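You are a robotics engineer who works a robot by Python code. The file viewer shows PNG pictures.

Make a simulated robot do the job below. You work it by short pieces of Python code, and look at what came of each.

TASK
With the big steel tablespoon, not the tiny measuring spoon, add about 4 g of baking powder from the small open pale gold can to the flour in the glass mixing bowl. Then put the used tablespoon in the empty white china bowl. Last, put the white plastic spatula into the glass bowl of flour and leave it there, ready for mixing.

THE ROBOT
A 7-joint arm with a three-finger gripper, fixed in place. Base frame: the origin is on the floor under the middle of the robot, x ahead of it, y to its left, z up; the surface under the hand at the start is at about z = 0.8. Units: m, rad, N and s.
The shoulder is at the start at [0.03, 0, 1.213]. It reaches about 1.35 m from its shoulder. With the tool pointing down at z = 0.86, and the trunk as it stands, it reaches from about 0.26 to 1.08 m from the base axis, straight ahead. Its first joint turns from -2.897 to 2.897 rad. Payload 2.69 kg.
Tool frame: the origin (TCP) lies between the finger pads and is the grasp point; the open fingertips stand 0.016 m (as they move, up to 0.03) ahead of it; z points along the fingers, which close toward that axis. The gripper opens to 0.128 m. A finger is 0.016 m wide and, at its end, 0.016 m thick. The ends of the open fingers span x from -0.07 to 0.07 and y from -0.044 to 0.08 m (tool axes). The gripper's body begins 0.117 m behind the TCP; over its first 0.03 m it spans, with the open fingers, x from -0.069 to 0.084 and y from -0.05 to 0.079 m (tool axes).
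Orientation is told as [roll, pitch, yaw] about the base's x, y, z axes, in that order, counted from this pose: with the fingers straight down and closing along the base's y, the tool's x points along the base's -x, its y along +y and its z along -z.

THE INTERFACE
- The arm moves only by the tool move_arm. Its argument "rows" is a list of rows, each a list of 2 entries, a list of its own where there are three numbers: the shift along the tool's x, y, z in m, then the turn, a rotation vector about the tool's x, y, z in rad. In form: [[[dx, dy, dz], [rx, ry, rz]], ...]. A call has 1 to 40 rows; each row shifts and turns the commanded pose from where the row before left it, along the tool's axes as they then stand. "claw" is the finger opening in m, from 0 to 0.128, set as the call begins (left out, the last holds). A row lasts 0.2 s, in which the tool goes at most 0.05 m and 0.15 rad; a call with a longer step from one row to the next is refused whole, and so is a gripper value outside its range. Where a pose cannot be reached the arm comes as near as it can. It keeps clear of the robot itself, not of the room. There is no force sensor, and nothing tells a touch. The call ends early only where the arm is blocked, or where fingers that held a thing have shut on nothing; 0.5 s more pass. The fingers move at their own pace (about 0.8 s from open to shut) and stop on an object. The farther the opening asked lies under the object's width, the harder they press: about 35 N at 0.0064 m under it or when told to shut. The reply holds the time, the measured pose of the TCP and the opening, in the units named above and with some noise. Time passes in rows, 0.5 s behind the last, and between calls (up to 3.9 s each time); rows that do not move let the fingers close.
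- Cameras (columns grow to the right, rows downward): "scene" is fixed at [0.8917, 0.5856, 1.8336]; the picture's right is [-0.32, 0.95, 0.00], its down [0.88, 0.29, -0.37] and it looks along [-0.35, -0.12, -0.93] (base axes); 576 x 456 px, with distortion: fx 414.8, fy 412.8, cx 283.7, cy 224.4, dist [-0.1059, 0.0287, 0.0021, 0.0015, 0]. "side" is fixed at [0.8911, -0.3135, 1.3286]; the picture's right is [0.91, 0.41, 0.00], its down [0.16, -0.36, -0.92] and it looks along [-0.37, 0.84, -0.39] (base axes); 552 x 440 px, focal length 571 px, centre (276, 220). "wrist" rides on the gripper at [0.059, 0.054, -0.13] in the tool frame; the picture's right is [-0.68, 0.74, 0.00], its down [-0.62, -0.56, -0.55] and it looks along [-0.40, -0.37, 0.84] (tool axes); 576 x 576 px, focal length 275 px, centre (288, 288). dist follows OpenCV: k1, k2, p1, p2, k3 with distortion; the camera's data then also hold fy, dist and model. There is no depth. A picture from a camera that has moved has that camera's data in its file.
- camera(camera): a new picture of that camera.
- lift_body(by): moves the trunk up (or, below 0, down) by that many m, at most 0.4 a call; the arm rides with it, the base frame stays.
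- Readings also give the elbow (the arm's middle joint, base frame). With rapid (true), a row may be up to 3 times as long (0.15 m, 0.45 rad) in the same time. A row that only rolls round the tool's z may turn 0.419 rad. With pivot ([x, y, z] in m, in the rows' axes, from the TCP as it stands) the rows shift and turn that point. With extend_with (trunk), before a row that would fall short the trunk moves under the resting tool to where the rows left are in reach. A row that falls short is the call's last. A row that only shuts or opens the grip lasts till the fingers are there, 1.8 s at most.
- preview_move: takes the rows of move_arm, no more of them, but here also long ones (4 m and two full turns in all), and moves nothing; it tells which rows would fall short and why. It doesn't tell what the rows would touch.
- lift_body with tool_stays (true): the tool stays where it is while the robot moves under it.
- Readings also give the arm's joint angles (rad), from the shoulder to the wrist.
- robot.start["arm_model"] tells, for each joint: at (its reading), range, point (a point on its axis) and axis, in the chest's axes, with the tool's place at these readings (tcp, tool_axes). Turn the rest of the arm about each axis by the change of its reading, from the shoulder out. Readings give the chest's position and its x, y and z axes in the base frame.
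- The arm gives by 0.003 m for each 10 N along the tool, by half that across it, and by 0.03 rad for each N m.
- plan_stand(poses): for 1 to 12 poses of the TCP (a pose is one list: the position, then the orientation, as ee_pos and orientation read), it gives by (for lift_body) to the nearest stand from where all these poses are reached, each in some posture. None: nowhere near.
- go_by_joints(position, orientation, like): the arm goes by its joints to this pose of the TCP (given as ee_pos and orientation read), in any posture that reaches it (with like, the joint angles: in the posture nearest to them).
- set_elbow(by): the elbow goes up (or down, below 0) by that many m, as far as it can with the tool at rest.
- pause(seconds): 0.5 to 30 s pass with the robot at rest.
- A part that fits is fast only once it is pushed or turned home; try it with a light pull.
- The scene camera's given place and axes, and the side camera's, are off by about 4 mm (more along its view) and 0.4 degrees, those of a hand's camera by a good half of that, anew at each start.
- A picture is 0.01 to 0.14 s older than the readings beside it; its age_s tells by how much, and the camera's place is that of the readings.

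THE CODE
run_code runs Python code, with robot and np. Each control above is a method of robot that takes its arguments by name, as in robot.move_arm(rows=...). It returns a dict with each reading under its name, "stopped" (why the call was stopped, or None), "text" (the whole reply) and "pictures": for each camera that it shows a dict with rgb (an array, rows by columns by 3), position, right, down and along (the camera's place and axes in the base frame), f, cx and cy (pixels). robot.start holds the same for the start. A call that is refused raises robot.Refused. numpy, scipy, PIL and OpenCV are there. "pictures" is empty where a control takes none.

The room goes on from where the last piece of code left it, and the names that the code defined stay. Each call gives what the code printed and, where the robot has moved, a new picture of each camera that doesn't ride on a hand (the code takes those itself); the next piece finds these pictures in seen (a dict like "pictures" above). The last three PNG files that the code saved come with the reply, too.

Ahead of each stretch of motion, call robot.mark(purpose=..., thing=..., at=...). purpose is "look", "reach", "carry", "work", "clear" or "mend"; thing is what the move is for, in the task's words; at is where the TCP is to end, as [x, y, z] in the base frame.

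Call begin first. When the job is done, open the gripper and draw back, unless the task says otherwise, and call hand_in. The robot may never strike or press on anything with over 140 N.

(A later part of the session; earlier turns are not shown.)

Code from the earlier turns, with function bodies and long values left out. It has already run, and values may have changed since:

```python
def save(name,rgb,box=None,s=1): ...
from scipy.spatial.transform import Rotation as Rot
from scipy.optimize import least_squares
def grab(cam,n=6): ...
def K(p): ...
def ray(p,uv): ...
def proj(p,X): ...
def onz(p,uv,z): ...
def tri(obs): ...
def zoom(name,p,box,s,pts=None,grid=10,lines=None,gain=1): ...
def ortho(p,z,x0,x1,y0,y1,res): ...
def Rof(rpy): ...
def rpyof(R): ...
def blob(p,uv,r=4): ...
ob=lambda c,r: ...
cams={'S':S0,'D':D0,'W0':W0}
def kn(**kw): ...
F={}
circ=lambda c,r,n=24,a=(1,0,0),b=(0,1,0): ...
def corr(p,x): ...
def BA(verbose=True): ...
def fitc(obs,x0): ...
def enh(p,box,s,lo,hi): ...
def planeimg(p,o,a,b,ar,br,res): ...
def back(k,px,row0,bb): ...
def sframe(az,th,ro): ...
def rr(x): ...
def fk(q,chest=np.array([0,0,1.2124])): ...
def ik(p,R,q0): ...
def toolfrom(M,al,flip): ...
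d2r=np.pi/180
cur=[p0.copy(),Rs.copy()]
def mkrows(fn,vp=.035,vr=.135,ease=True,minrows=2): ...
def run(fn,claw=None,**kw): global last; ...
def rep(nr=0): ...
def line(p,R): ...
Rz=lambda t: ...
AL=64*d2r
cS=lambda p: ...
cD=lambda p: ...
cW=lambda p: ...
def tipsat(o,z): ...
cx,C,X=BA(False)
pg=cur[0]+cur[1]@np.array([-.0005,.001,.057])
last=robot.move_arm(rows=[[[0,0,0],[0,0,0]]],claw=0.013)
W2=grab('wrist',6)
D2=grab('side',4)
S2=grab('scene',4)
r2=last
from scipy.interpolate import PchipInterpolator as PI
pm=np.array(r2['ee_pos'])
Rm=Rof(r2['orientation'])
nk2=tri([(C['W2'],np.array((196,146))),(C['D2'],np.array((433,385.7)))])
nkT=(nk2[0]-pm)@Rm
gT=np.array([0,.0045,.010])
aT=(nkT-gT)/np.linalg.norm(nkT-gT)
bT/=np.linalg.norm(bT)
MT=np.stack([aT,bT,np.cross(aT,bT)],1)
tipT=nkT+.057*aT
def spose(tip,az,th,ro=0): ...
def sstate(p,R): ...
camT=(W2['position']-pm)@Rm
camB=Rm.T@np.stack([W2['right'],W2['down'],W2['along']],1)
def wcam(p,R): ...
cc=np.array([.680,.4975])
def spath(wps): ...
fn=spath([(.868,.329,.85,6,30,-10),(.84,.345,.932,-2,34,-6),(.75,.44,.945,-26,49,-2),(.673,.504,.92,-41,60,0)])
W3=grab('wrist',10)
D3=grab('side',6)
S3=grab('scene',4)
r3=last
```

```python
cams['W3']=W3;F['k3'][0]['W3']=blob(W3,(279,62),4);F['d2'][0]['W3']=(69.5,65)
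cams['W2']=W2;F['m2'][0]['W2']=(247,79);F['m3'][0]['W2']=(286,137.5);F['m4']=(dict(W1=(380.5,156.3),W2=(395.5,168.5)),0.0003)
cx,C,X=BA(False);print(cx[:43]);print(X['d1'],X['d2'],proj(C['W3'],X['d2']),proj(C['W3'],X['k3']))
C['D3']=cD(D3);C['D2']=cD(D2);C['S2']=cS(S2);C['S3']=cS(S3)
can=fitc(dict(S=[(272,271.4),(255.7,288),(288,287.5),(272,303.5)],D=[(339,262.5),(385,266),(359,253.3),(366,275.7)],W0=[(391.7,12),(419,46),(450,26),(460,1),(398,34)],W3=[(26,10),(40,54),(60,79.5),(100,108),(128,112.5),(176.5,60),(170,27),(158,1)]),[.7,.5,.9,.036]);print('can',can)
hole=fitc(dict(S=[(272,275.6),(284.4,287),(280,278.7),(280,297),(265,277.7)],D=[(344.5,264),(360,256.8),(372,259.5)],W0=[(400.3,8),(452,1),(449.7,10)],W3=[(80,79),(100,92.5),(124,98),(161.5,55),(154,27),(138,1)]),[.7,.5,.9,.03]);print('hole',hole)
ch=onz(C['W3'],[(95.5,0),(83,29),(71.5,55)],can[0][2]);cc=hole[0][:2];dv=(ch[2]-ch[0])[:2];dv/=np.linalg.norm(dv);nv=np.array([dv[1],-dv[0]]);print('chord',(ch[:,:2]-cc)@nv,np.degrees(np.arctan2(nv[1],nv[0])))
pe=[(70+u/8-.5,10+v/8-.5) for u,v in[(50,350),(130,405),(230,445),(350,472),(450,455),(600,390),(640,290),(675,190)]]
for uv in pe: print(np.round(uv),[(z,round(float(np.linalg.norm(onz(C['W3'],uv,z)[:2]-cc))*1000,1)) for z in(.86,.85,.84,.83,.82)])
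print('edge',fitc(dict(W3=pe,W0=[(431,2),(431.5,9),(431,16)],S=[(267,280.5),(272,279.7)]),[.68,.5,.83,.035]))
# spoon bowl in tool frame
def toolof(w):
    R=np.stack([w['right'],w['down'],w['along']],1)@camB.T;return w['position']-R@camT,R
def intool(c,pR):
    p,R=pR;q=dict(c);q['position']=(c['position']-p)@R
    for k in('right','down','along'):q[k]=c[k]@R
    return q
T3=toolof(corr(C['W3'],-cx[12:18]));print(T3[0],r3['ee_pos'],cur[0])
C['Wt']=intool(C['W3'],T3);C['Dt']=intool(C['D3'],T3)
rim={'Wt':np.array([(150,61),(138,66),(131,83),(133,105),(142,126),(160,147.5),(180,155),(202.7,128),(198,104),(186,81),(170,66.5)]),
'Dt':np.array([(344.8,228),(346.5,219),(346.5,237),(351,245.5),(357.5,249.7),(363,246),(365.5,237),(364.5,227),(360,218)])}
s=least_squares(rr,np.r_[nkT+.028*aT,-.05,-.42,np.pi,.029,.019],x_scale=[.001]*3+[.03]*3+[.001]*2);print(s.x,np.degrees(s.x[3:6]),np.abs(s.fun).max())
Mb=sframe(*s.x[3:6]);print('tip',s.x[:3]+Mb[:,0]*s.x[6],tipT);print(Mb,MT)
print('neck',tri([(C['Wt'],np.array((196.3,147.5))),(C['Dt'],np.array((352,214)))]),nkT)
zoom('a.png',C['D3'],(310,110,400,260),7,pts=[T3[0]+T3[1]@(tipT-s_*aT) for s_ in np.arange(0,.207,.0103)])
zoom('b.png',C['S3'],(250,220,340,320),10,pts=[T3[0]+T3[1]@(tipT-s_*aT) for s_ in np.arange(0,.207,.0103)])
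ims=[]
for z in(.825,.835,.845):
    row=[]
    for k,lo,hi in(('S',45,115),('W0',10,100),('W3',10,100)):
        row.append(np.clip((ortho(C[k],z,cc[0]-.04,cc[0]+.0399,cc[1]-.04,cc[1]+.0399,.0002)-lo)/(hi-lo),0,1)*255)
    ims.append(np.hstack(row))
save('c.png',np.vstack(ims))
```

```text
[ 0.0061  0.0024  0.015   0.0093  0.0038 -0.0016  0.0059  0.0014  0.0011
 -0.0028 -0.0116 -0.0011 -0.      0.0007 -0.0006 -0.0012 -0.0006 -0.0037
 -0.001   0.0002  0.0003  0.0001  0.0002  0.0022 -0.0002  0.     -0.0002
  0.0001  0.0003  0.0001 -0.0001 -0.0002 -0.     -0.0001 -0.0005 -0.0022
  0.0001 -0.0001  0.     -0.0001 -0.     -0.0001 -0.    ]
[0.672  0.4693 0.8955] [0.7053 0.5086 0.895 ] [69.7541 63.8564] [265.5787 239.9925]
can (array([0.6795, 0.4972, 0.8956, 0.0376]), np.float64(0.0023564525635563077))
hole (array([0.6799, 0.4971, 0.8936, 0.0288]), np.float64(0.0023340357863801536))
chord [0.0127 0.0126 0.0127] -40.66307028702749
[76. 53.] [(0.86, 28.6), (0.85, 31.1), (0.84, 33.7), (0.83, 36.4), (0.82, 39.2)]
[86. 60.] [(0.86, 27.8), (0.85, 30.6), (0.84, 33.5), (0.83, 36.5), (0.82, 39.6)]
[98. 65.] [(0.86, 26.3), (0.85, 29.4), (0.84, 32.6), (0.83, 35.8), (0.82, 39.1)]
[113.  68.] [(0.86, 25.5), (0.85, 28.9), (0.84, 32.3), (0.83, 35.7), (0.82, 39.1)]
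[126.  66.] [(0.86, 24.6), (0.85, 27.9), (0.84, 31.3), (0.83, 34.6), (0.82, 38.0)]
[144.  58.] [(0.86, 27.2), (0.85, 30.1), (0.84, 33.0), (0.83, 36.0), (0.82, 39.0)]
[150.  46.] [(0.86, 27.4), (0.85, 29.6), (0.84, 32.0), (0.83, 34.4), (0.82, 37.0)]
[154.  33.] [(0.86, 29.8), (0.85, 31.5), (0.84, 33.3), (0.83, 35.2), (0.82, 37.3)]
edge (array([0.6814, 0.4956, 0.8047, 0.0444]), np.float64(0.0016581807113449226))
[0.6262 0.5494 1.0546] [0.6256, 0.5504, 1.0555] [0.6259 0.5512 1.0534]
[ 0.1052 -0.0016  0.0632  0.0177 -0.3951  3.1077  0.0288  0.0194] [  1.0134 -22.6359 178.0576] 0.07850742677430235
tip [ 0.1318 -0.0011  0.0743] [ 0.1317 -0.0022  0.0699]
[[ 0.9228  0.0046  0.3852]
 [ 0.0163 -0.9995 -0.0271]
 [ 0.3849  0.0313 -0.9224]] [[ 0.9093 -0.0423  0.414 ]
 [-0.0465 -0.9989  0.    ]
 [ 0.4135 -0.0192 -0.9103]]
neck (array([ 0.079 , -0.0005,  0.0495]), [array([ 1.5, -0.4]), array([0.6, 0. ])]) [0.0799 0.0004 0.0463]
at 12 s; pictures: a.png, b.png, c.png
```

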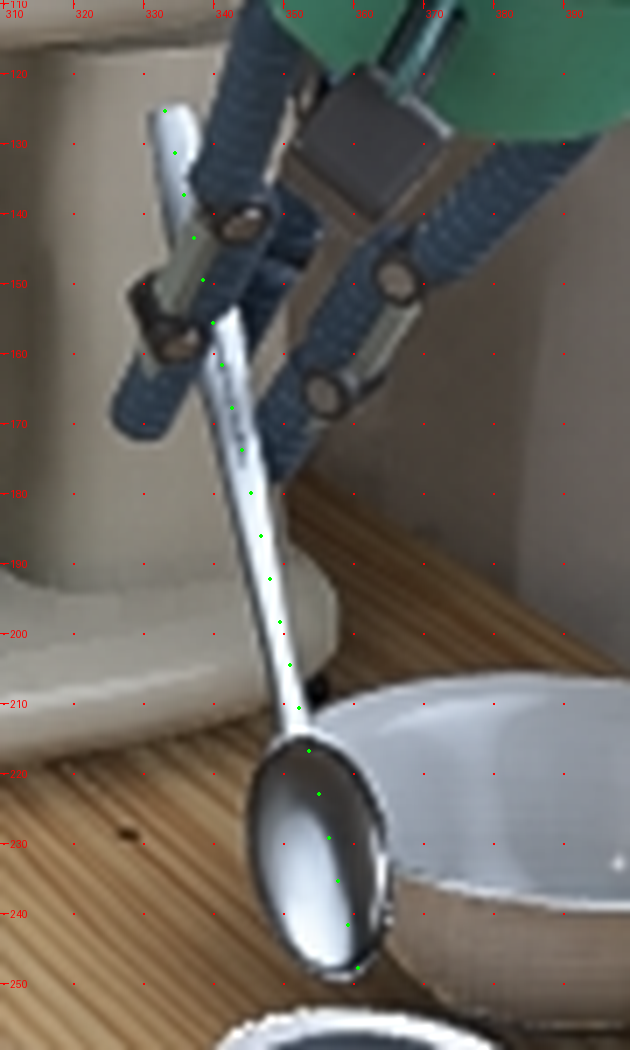

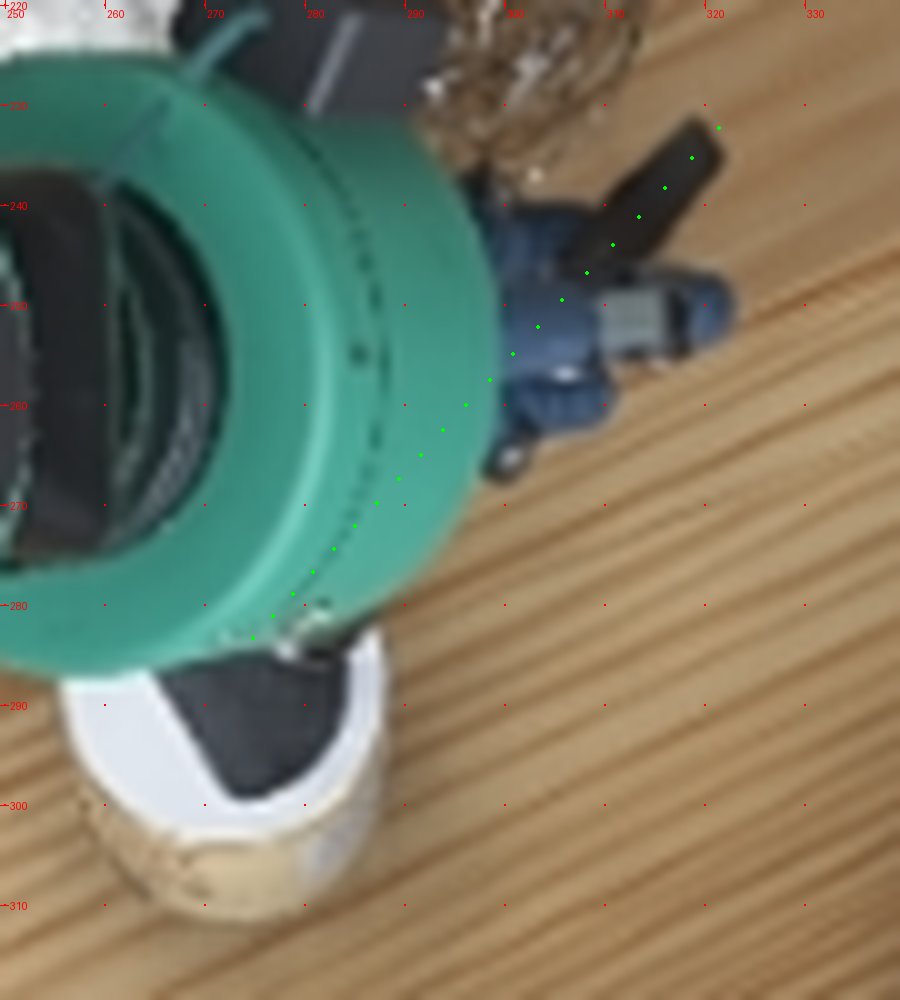

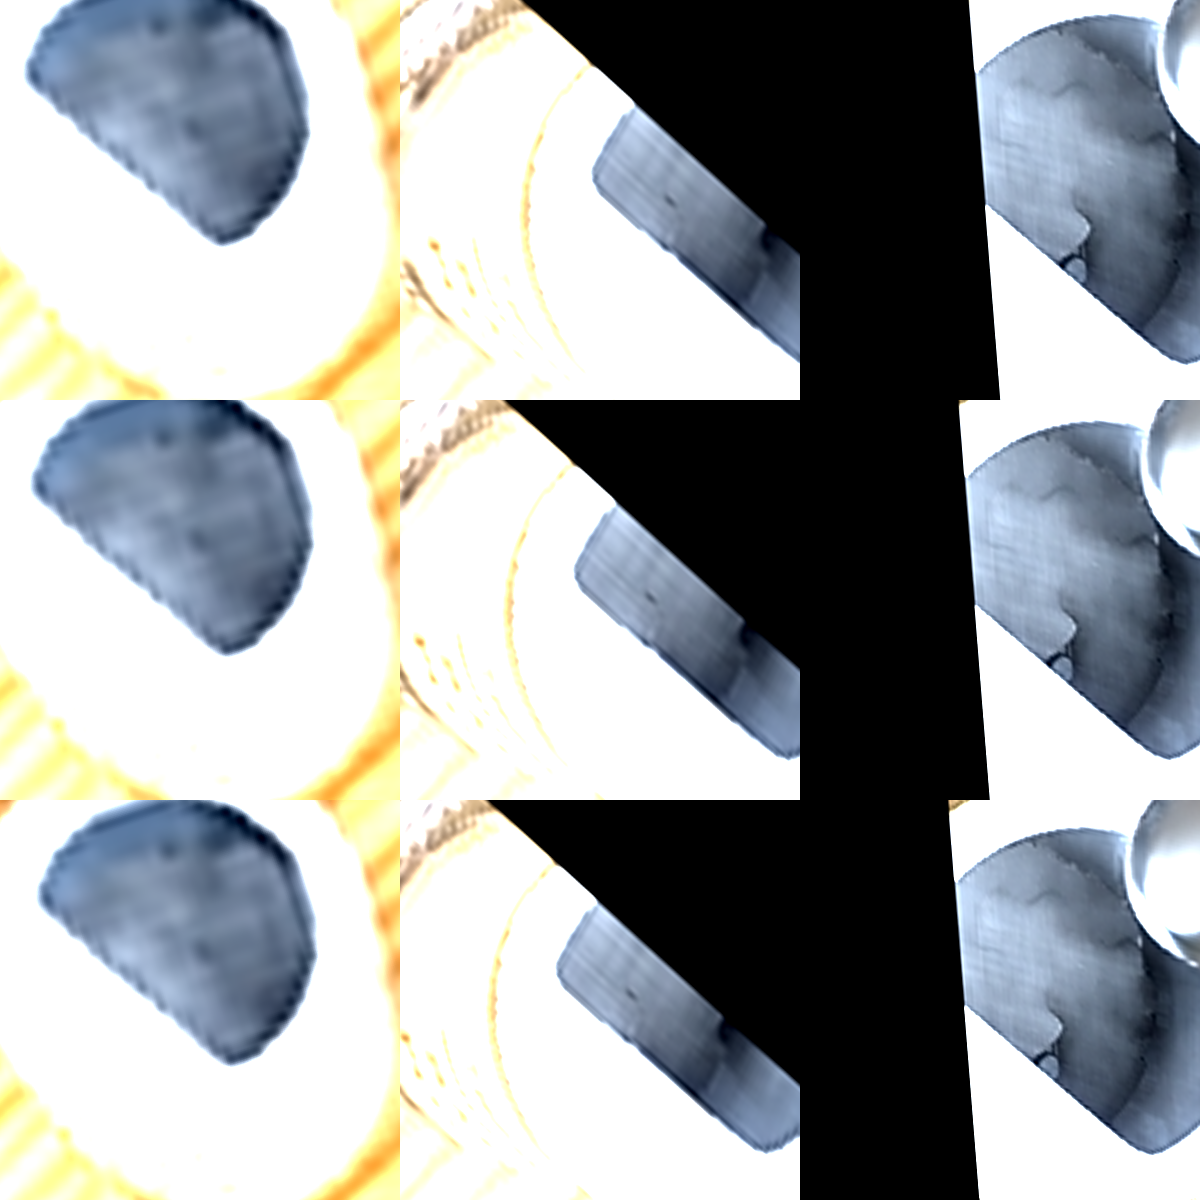

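```python
del F['k3'][0]['W3']
cx,C,X=BA(False);print(cx[:43]);print(X['d1'],X['d2'],proj(C['W3'],X['d2']))
C['D3']=cD(D3);C['D2']=cD(D2);C['S2']=cS(S2);C['S3']=cS(S3)
canobs=dict(S=[(272,271.4),(255.7,288),(288,287.5),(272,303.5)],D=[(339,262.5),(385,266),(359,253.3),(366,275.7)],W0=[(391.7,12),(419,46),(450,26),(460,1),(398,34)],W3=[(26,10),(40,54),(60,79.5),(100,108),(128,112.5),(176.5,60),(170,27),(158,1)])
can=fitc(canobs,[.7,.5,.9,.036]);print('can',can)
for k,uv in canobs.items(): print(k,np.linalg.norm(onz(C[k],uv,can[0][2])[:,:2]-can[0][:2],axis=1))
hole=fitc(dict(S=[(272,275.6),(284.4,287),(280,278.7),(280,297),(265,277.7)],D=[(344.5,264),(360,256.8),(372,259.5)],W0=[(400.3,8),(452,1),(449.7,10)],W3=[(80,79),(100,92.5),(124,98),(161.5,55),(154,27),(138,1)]),[.7,.5,.9,.03]);print('hole',hole)
ch=onz(C['W3'],[(95.5,0),(83,29),(71.5,55)],can[0][2]);cc=hole[0][:2];dv=(ch[2]-ch[0])[:2];dv/=np.linalg.norm(dv);nv=np.array([dv[1],-dv[0]]);print('chord',(ch[:,:2]-cc)@nv,np.degrees(np.arctan2(nv[1],nv[0])))
for uv in pe: print(np.round(uv),[(z,round(float(np.linalg.norm(onz(C['W3'],uv,z)[:2]-cc))*1000,1)) for z in(.86,.85,.84,.83,.82)])
for k,uvs in dict(W0=[(431,2),(431.5,9),(431,16)],S=[(267,280.5),(272,279.5),(278,280.5)]).items():
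  for uv in uvs: print(k,uv,[(z,round(float(np.linalg.norm(onz(C[k],uv,z)[:2]-cc))*1000,1)) for z in(.86,.85,.84,.83,.82)])
T3=toolof(corr(C['W3'],-cx[12:18]));T2=toolof(corr(C['W2'],-cx[12:18]));print(T3[0],r3['ee_pos'],cur[0])
C['Wt']=intool(C['W3'],T3);C['Dt']=intool(C['D3'],T3);C['D2t']=intool(C['D2'],T2);C['S3t']=intool(C['S3'],T3)
s=least_squares(rr,np.r_[nkT+.028*aT,-.05,-.42,np.pi,.029,.019],x_scale=[.001]*3+[.03]*3+[.001]*2);print(s.x,np.degrees(s.x[3:6]),np.abs(s.fun).max())
Mb=sframe(*s.x[3:6]);print('tip',s.x[:3]+Mb[:,0]*s.x[6],tipT)
nk3=tri([(C['Wt'],np.array((196.3,147.5))),(C['Dt'],np.array((352,214))),(C['D2t'],np.array((433,385.7)))]);print('neck',nk3,nkT)
en3=tri([(C['S3t'],np.array((320.5,233.3))),(C['Dt'],np.array((333.7,124.7))),(C['D2t'],np.array((337.5,319)))]);print('end',en3)
print(np.linalg.norm(nk3[0]-en3[0]),(nk3[0]-en3[0])/np.linalg.norm(nk3[0]-en3[0]))
print(tri([(C['S'],np.array((274,281))),(C['W3'],np.array((153.5,31)))]))
```

```text
[ 0.0027  0.0027  0.0116  0.0081  0.0098  0.0038  0.0014  0.0023  0.0021
 -0.001  -0.0047  0.0011 -0.0006  0.0012 -0.0005  0.0006  0.0011 -0.0012
 -0.0012  0.0004  0.0002  0.     -0.0002  0.0009  0.0001 -0.0001 -0.0002
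  0.0002  0.0001 -0.0002 -0.0001 -0.0001 -0.0001 -0.0001  0.0002 -0.0002
  0.     -0.0002  0.0001 -0.     -0.0001 -0.0002 -0.    ]
[0.6728 0.4703 0.8953] [0.7052 0.5091 0.8945] [69.3528 64.819 ]
can (array([0.6797, 0.4982, 0.8953, 0.0376]), np.float64(0.001700691455690441))
S [0.0379 0.0369 0.0367 0.0371]
D [0.0371 0.037  0.0392 0.0393]
W0 [0.0385 0.0372 0.0376 0.0365 0.0376]
W3 [0.0372 0.0382 0.0381 0.0387 0.0378 0.0374 0.0369 0.0373]
hole (array([0.6799, 0.4984, 0.8936, 0.0286]), np.float64(0.00124617011860639))
chord [0.0132 0.0132 0.0132] -40.531633907647695
[76. 53.] [(0.86, 27.1), (0.85, 29.5), (0.84, 32.1), (0.83, 34.7), (0.82, 37.4)]
[86. 60.] [(0.86, 26.2), (0.85, 28.9), (0.84, 31.8), (0.83, 34.7), (0.82, 37.7)]
[98. 65.] [(0.86, 24.6), (0.85, 27.7), (0.84, 30.9), (0.83, 34.0), (0.82, 37.3)]
[113.  68.] [(0.86, 23.9), (0.85, 27.2), (0.84, 30.6), (0.83, 34.0), (0.82, 37.4)]
[126.  66.] [(0.86, 23.2), (0.85, 26.5), (0.84, 29.9), (0.83, 33.2), (0.82, 36.5)]
[144.  58.] [(0.86, 26.7), (0.85, 29.4), (0.84, 32.3), (0.83, 35.2), (0.82, 38.2)]
[150.  46.] [(0.86, 27.4), (0.85, 29.5), (0.84, 31.8), (0.83, 34.2), (0.82, 36.7)]
[154.  33.] [(0.86, 30.3), (0.85, 31.8), (0.84, 33.6), (0.83, 35.5), (0.82, 37.5)]
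W0 (431, 2) [(0.86, 19.0), (0.85, 23.4), (0.84, 27.7), (0.83, 32.1), (0.82, 36.5)]
W0 (431.5, 9) [(0.86, 19.7), (0.85, 23.7), (0.84, 27.9), (0.83, 32.1), (0.82, 36.3)]
W0 (431, 16) [(0.86, 21.2), (0.85, 24.6), (0.84, 28.3), (0.83, 32.2), (0.82, 36.2)]
S (267, 280.5) [(0.86, 28.7), (0.85, 31.3), (0.84, 33.8), (0.83, 36.3), (0.82, 38.9)]
S (272, 279.5) [(0.86, 28.3), (0.85, 30.9), (0.84, 33.6), (0.83, 36.3), (0.82, 38.9)]
S (278, 280.5) [(0.86, 29.2), (0.85, 31.5), (0.84, 33.8), (0.83, 36.3), (0.82, 38.7)]
[0.6258 0.5492 1.0546] [0.6256, 0.5504, 1.0555] [0.6259 0.5512 1.0534]
[ 0.1055 -0.0018  0.0604 -0.0741 -0.4765  3.0828  0.0297  0.0198] [ -4.2482 -27.3012 176.6317] 0.029083678494786953
tip [ 0.1317 -0.0037  0.074 ] [ 0.1317 -0.0022  0.0699]
neck (array([ 0.08  , -0.0008,  0.0473]), [array([-1.1, -1.1]), array([0., 0.]), array([-0.8, -0.1])]) [0.0799 0.0004 0.0463]
end (array([-0.0548,  0.0039, -0.018 ]), [array([ 0. , -0.3]), array([0.4, 0.1]), array([-0. ,  0.1])])
0.14984485193226554 [ 0.8994 -0.0312  0.4359]
(array([0.654 , 0.4963, 0.8685]), [array([ 0.8, -1.1]), array([-5.6, -2.7])])
at 12 s; pictures: none, as the robot has not moved
```

```python
enT=en3[0];aT=(nk3[0]-enT)/np.linalg.norm(nk3[0]-enT);tipT=enT+.2075*aT+[0,-.0004,.0005]
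bT=np.array([0,-1.,0]);bT-=aT*(aT@bT);bT/=np.linalg.norm(bT);MT=np.stack([aT,bT,np.cross(aT,bT)],1)
print(np.degrees(Rot.from_matrix(MT.T@Mb).as_rotvec()))
cc=np.array([.6798,.4983]);AZ=-40.6;nv=np.array([np.cos(AZ*d2r),np.sin(AZ*d2r)]);lv=np.array([-nv[1],nv[0]])
def cw(s_,z,th,l=0): return (*(cc+nv*s_/1000+lv*l/1000),z,AZ,th,0)
def cstate(p,R):
    w=sstate(p,R);return np.round([(w[:2]-cc)@nv*1000,(w[:2]-cc)@lv*1000,w[2]*1000,*w[3:]],1)
print(cstate(*cur),cstate(*T3))
# spoon point cloud (spoon frame, origin tip)
sp=[]
for r_ in(1,.95,.85,.7,.5,.25,0):
    for t in np.linspace(0,2*np.pi,48,endpoint=False):
        x_,y_=-.029+.029*r_*np.cos(t),.0195*r_*np.sin(t)
        sp+=[(x_,y_,-.0105*np.sqrt(1-r_**2)),(x_,y_,.005*(1-r_**2))]
for x_ in np.arange(-.14,-.057,.002):
    for y_ in(-.005,0,.005): sp+=[(x_,y_,-.002),(x_,y_,.002)]
sp=np.array(sp)
def clear(p,R):
    w=p+R@tipT+sp@(R@MT).T;s_=(w[:,:2]-cc)@nv;r_=np.linalg.norm(w[:,:2]-cc,axis=1);z=w[:,2]
    dz=np.maximum(np.maximum(z-.896,.892-z),0)
    return [1000*np.hypot(np.maximum(.0285-r_,0),dz).min(),1000*np.hypot(np.maximum(.013-s_,0),dz).min(),1000*(.0355-r_[z<.893]).min() if (z<.893).any() else 99,1000*(z.min()-.804)]
wp_in=[cw(-6,.895,68),cw(-1,.86,74),cw(2,.832,74),cw(9,.815,70),cw(20,.811,63),cw(29,.816,56.5)]
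wp_out=[cw(31,.83,50),cw(30,.848,42),cw(23,.865,38),cw(13,.881,36),cw(4,.896,33),cw(-3,.915,25)]
fn=spath(wp_in+wp_out)
for t in np.linspace(0,1,36): print(cstate(*fn(t))[[0,2,4]],np.round(clear(*fn(t)),1))
rows=mkrows(fn,vp=.01,vr=.05)[0];print(len(rows));print(robot.preview_move(rows=rows[:40])['text'])
```

```text
[-5.2456  1.4135  2.0547]
[-10.5   0.6 917.4 -42.8  61.4  -1.5] [ -9.1  -1.2 918.7 -43.   61.3  -1.7]
[-10.5 917.4  61.4] [ 25.1  31.8  99.  113.1]
[ -9.1 911.2  63.5] [ 20.7  26.8  99.  107. ]
[ -7.8 904.7  65.5] [ 16.9  22.5  99.  100.7]
[ -6.5 898.   67.3] [13.3 19.6 99.  94. ]
[ -5.4 891.1  68.9] [10.2 18.4 25.  87.1]
[ -4.2 884.   70.6] [ 7.8 17.7 18.7 80. ]
[ -3.2 876.6  72.2] [ 6.3 17.  15.5 72.6]
[ -2.2 869.1  73.4] [ 5.5 16.9 13.2 65.1]
[ -1.2 861.6  74. ] [ 5.6 17.4 12.8 57.6]
[ -0.4 853.8  74. ] [ 6.2 18.7 13.1 49.8]
[  0.3 845.8  74. ] [ 7.6 20.8 13.5 41.8]
[  1.1 837.9  74. ] [ 9.8 23.2 14.  33.9]
[  2.3 830.5  74. ] [ 8.9 25.3 14.6 26.5]
[  4.6 822.7  72.8] [ 7.4 26.5 15.4 18.7]
[  7.8 816.3  70.8] [ 5.6 27.9 14.4 12.3]
[ 11.6 813.3  68.4] [ 4.4 28.2 13.1  9.3]
[ 16.7 811.5  65.2] [ 3.1 28.5 12.1  7.4]
[ 21.5 811.2  62. ] [ 2.  28.4 11.6  6.9]
[ 26.5 813.4  58.9] [ 2.2 27.   9.   8.9]
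[ 29.3 816.7  55.9] [ 1.1 26.7  6.2 12.1]
[ 30.4 822.1  53.3] [ 0.6 25.9  5.1 17.3]
[ 31.  828.5  50.7] [ 0.9 24.4  4.5 23.5]
[ 30.9 834.3  48. ] [ 0.8 23.5  4.6 29.2]
[ 30.7 840.   45.2] [ 0.8 21.2  4.8 34.8]
[ 30.2 846.   42.7] [ 1.  18.4  5.3 40.5]
[ 29.  852.3  40.7] [ 2.2 15.   6.5 46.8]
[ 26.1 859.1  39.1] [ 3.5 12.5  9.4 53.4]
[ 22.6 865.7  37.9] [ 4.9 10.1 12.9 60. ]
[ 18.7 872.3  37.1] [ 3.2  8.5 12.8 66.5]
[ 14.4 878.8  36.3] [ 2.8  7.3 13.6 72.9]
[ 10.3 885.2  35.3] [ 3.8  6.3 16.7 79.2]
[  6.3 891.6  34.1] [ 5.5  6.7 23.2 85.5]
[  3.2 897.8  32.5] [ 8.2 10.  99.  91.4]
[  0.6 903.7  30.4] [11.3 14.6 99.  97.1]
[ -1.5 909.5  27.9] [ 15.   19.8  99.  102.6]
[ -3. 915.  25.] [ 18.8  24.8  99.  107.8]
31
every row is in reach
at 12 s; pictures: scene, side
```

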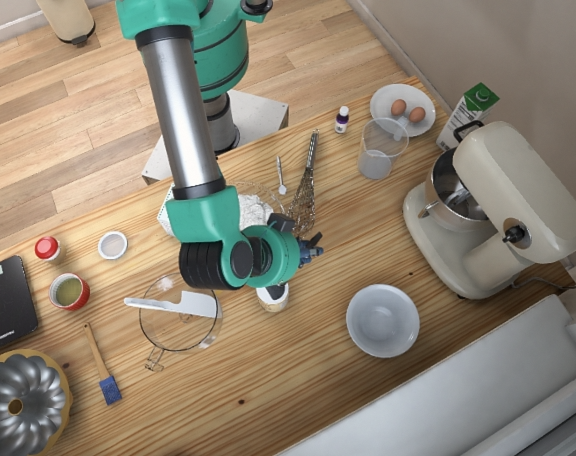

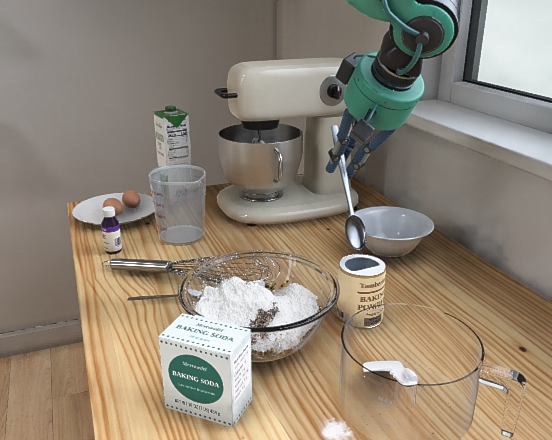

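```python
wp_in=[cw(-3,.895,68),cw(2,.86,74),cw(2.5,.832,75),cw(9,.816,71),cw(20,.812,64.5),cw(28,.816,59.5)]
fn=spath(wp_in)
print(np.min([clear(*fn(t)) for t in np.linspace(0,1,60)],0))
robot.mark(purpose='work',thing='scoop baking powder from the can with the tablespoon',at=fn(1)[0].tolist())
run(fn,vp=.012,vr=.05)
W4=grab('wrist',10);D4=grab('side',6);S4=grab('scene',6);r4=last
print(cstate(*cur),cstate(*toolof(W4)))
canpts=np.vstack([circ(np.r_[cc,.8953],.0376,48),circ(np.r_[cc,.8945],.0286,48)])
zoom('a.png',cW(W4),(60,0,340,280),3.5,grid=20,pts=canpts,gain=1.6)
zoom('b.png',cD(D4),(300,215,420,335),8,pts=canpts)
enh(W4,(110,40,250,200),6,0,130).save('c.png')
```

```text
[ 5.028  13.4155  7.5     7.9124]
16 rows; t 15.1 stopped None pos [0.6479 0.5246 0.9494] err [-0.0016 -0.0019 -0.0004] [-0.0004 -0.002   0.    ] open 0.0216 q [-0.524, 0.698, 0.456, 1.161, 0.607, 1.138, -2.234]
[ 28.    0.  816.  -40.6  59.5  -0. ] [ 28.4  -3.2 815.4 -40.6  59.7  -0.1]
at 28 s; pictures: scene, side, a.png, b.png, c.png
```

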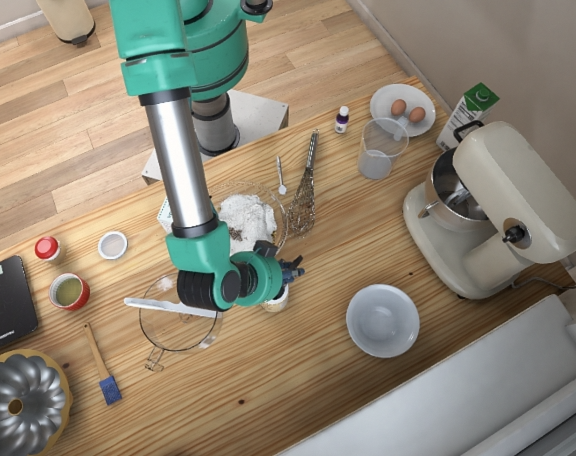

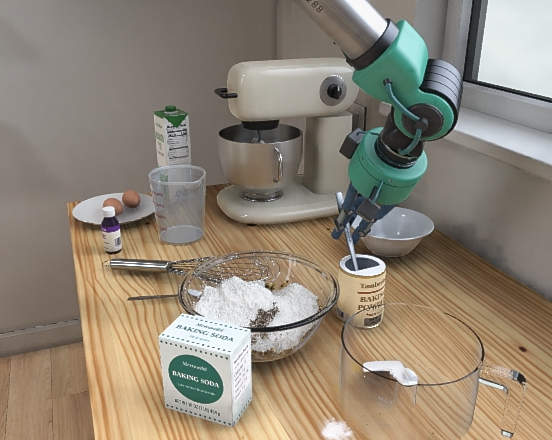

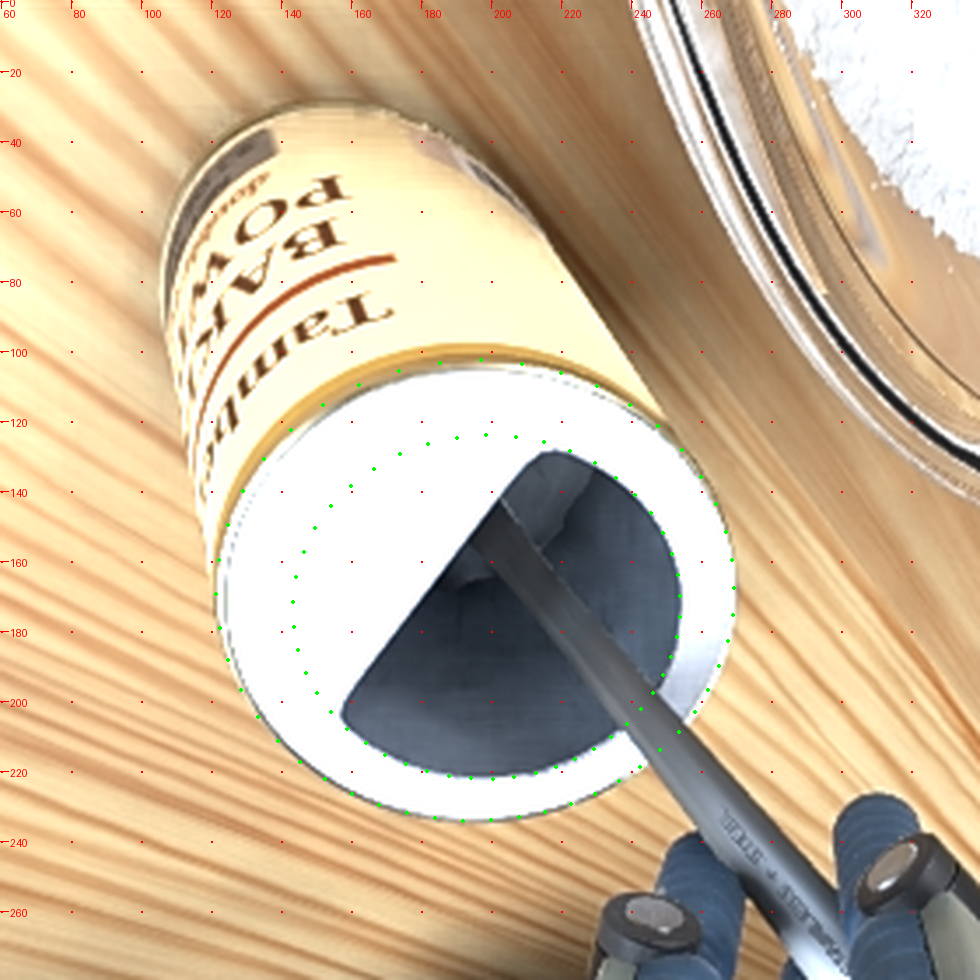

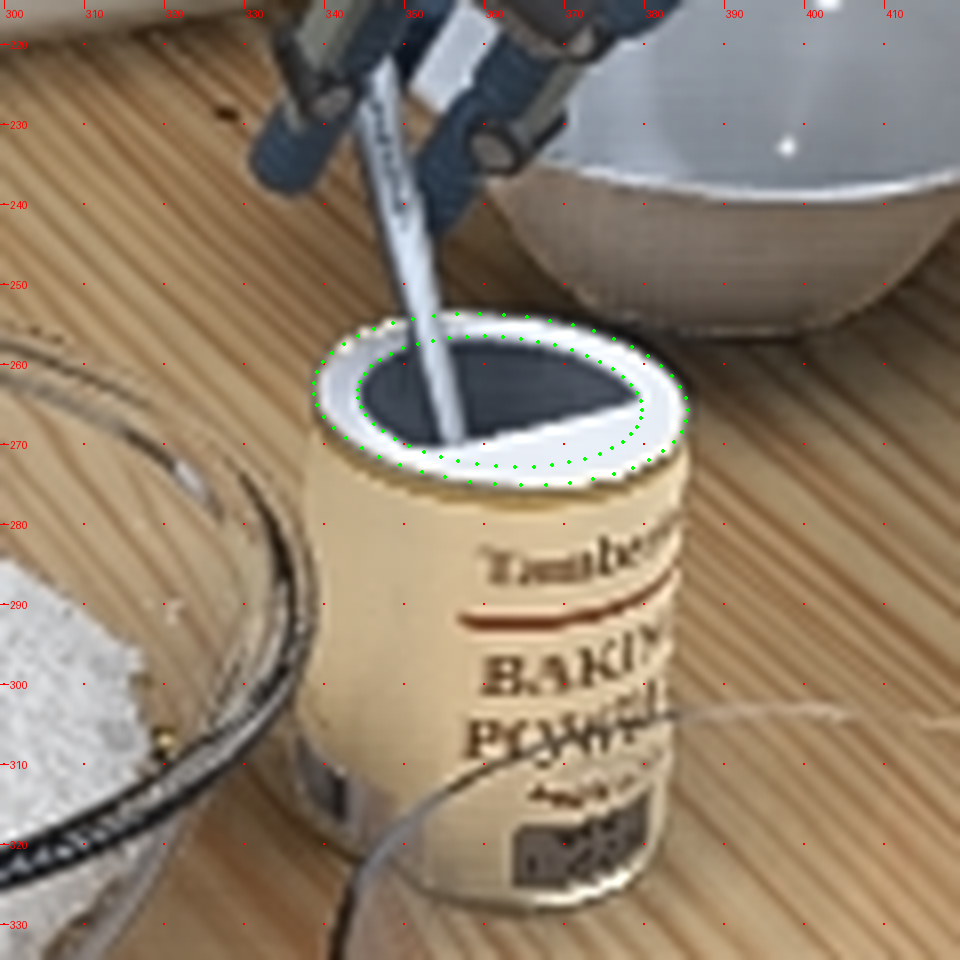

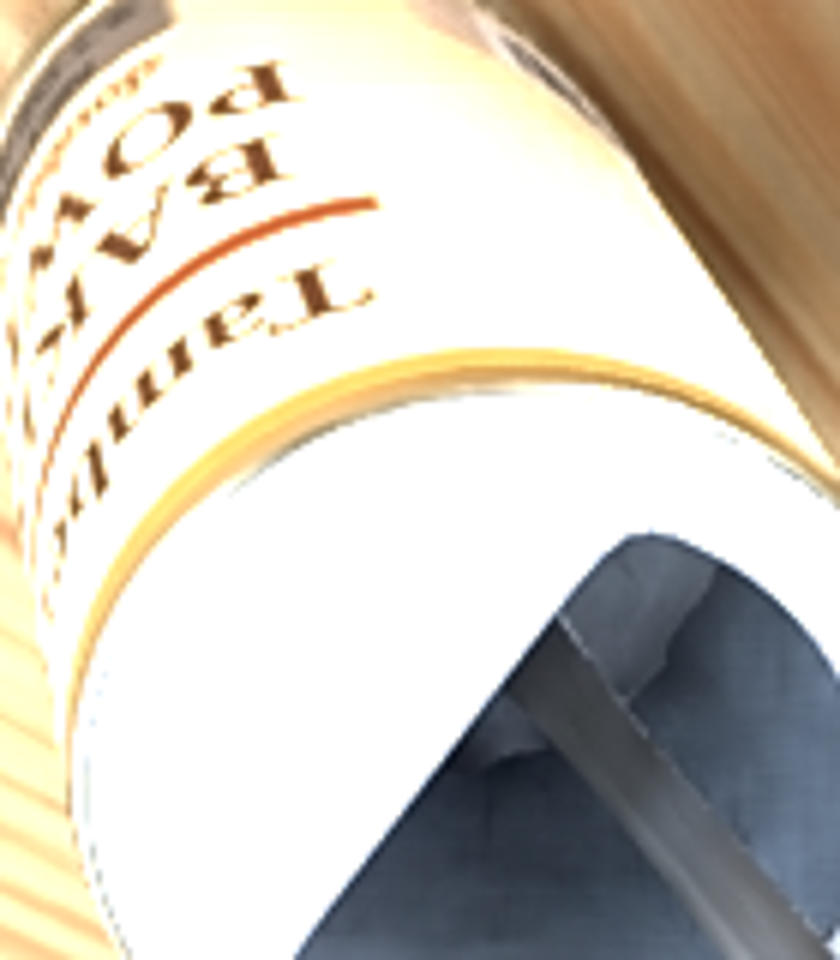

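```python
wp_out=[cw(31,.822,55,2),cw(31,.833,50.5,2),cw(30,.848,43.5,2),cw(24,.865,38,2),cw(15,.881,37,2),cw(5,.896,34,2),cw(4,.912,24,2),cw(16,.922,10,2)]
fn=spath(wp_out)
print(np.min([clear(*fn(t)) for t in np.linspace(0,1,80)],0))
robot.mark(purpose='work',thing='scoop baking powder from the can with the tablespoon',at=fn(1)[0].tolist())
run(fn,vp=.009,vr=.045)
W5=grab('wrist',8);D5=grab('side',6);S5=grab('scene',6);r5=last
print(cstate(*cur),cstate(*toolof(W5)))
zoom('a.png',cW(W5),(80,20,260,200),6,grid=20)
zoom('b.png',cD(D5),(300,215,420,335),8)
zoom('c.png',cS(S5),(240,250,320,320),12)
```

```text
[ 2.5579  4.8728  4.266  11.5853]
24 rows; t 33.7 stopped None pos [0.582  0.5863 0.9561] err [-0.0009  0.0001 -0.    ] [ 0.0031 -0.0003 -0.0001] open 0.0216 q [-0.909, 0.562, 0.489, 1.281, -0.365, 0.869, -1.248]
[ 16.    2.  922.  -40.6  10.    0. ] [ 17.1  -1.6 922.3 -40.7  10.1   0. ]
at 34 s; pictures: scene, side, a.png, b.png, c.png
```

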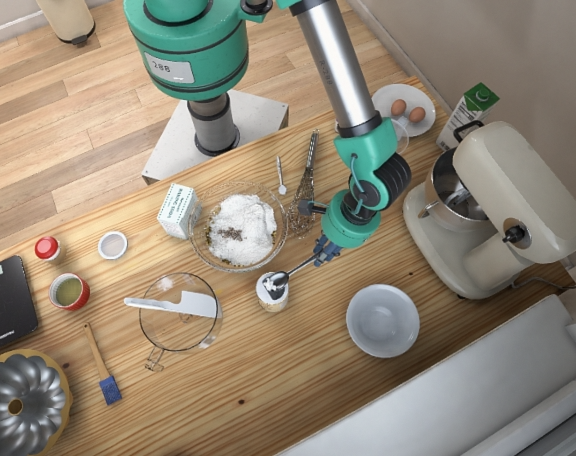

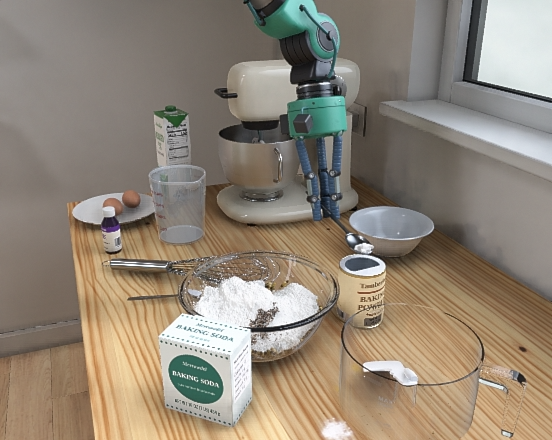

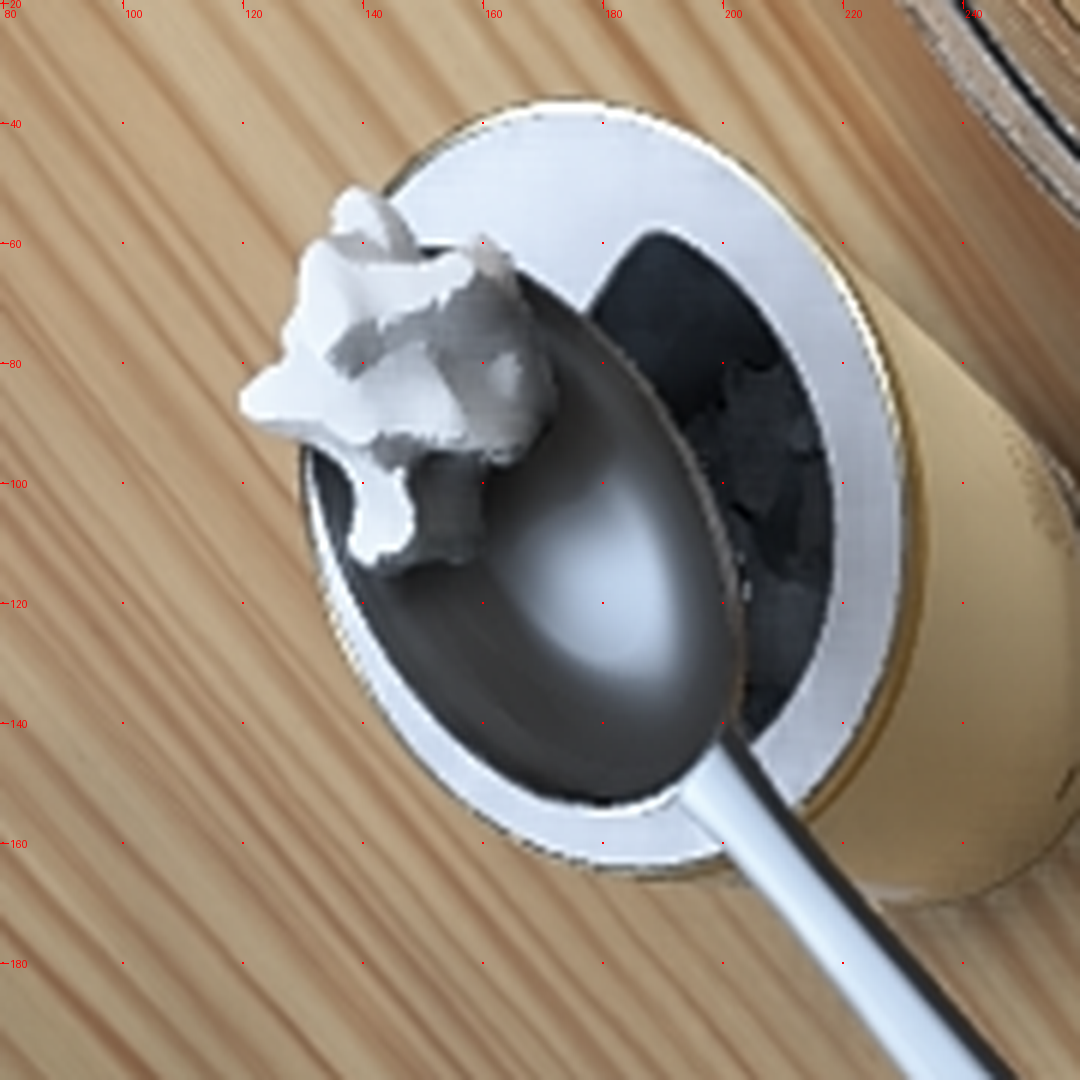

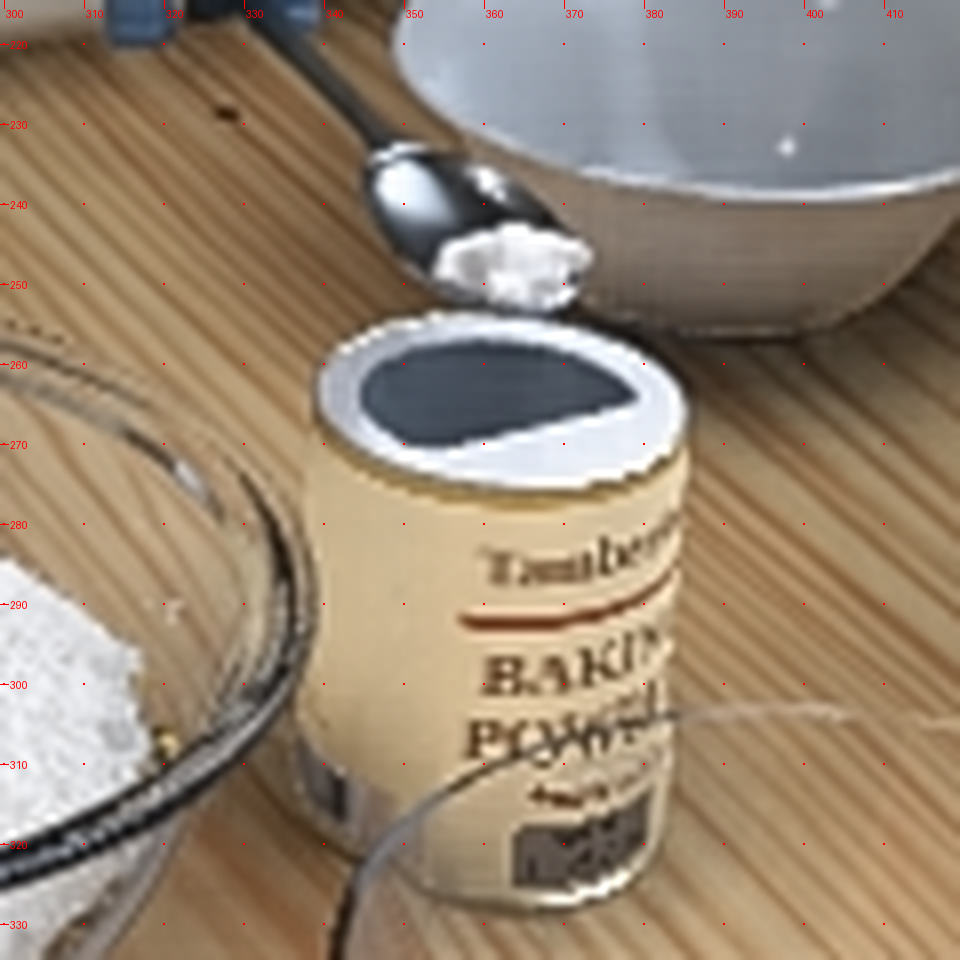

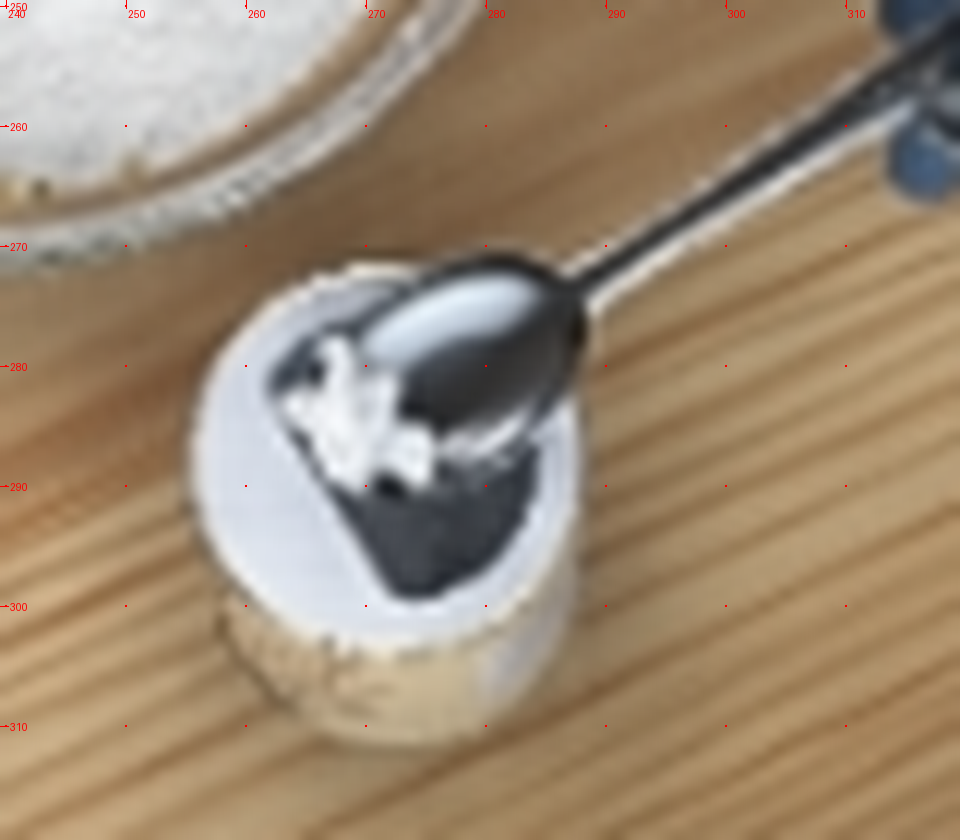

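```python
W5=grab('wrist',12);D5=grab('side',14);S5=grab('scene',14)
T5=toolof(W5);o5=T5[0]+T5[1]@tipT;M5=T5[1]@MT
V={k:intool(c,(o5,M5)) for k,c in dict(W=cW(W5),D=cD(D5),S=cS(S5)).items()}
for k in V: print(k,V[k]['position']/np.linalg.norm(V[k]['position']),np.linalg.norm(V[k]['position']))
rimp=np.array([(-.029+.029*np.cos(t),.0192*np.sin(t),0) for t in np.linspace(0,2*np.pi,40,endpoint=False)])
zoom('a.png',V['W'],(110,40,210,160),9,pts=rimp,grid=5)
zoom('b.png',V['D'],(340,228,380,260),24,pts=rimp,grid=5)
zoom('c.png',V['S'],(257,266,293,298),26,pts=rimp,grid=5)
```

```text
W [-0.7042 -0.2225  0.6742] 0.2244730092454937
D [ 0.6449 -0.518   0.562 ] 0.9161951186473086
S [-0.081   0.2228  0.9715] 0.9265320524804829
at 34 s; pictures: a.png, b.png, c.png
```

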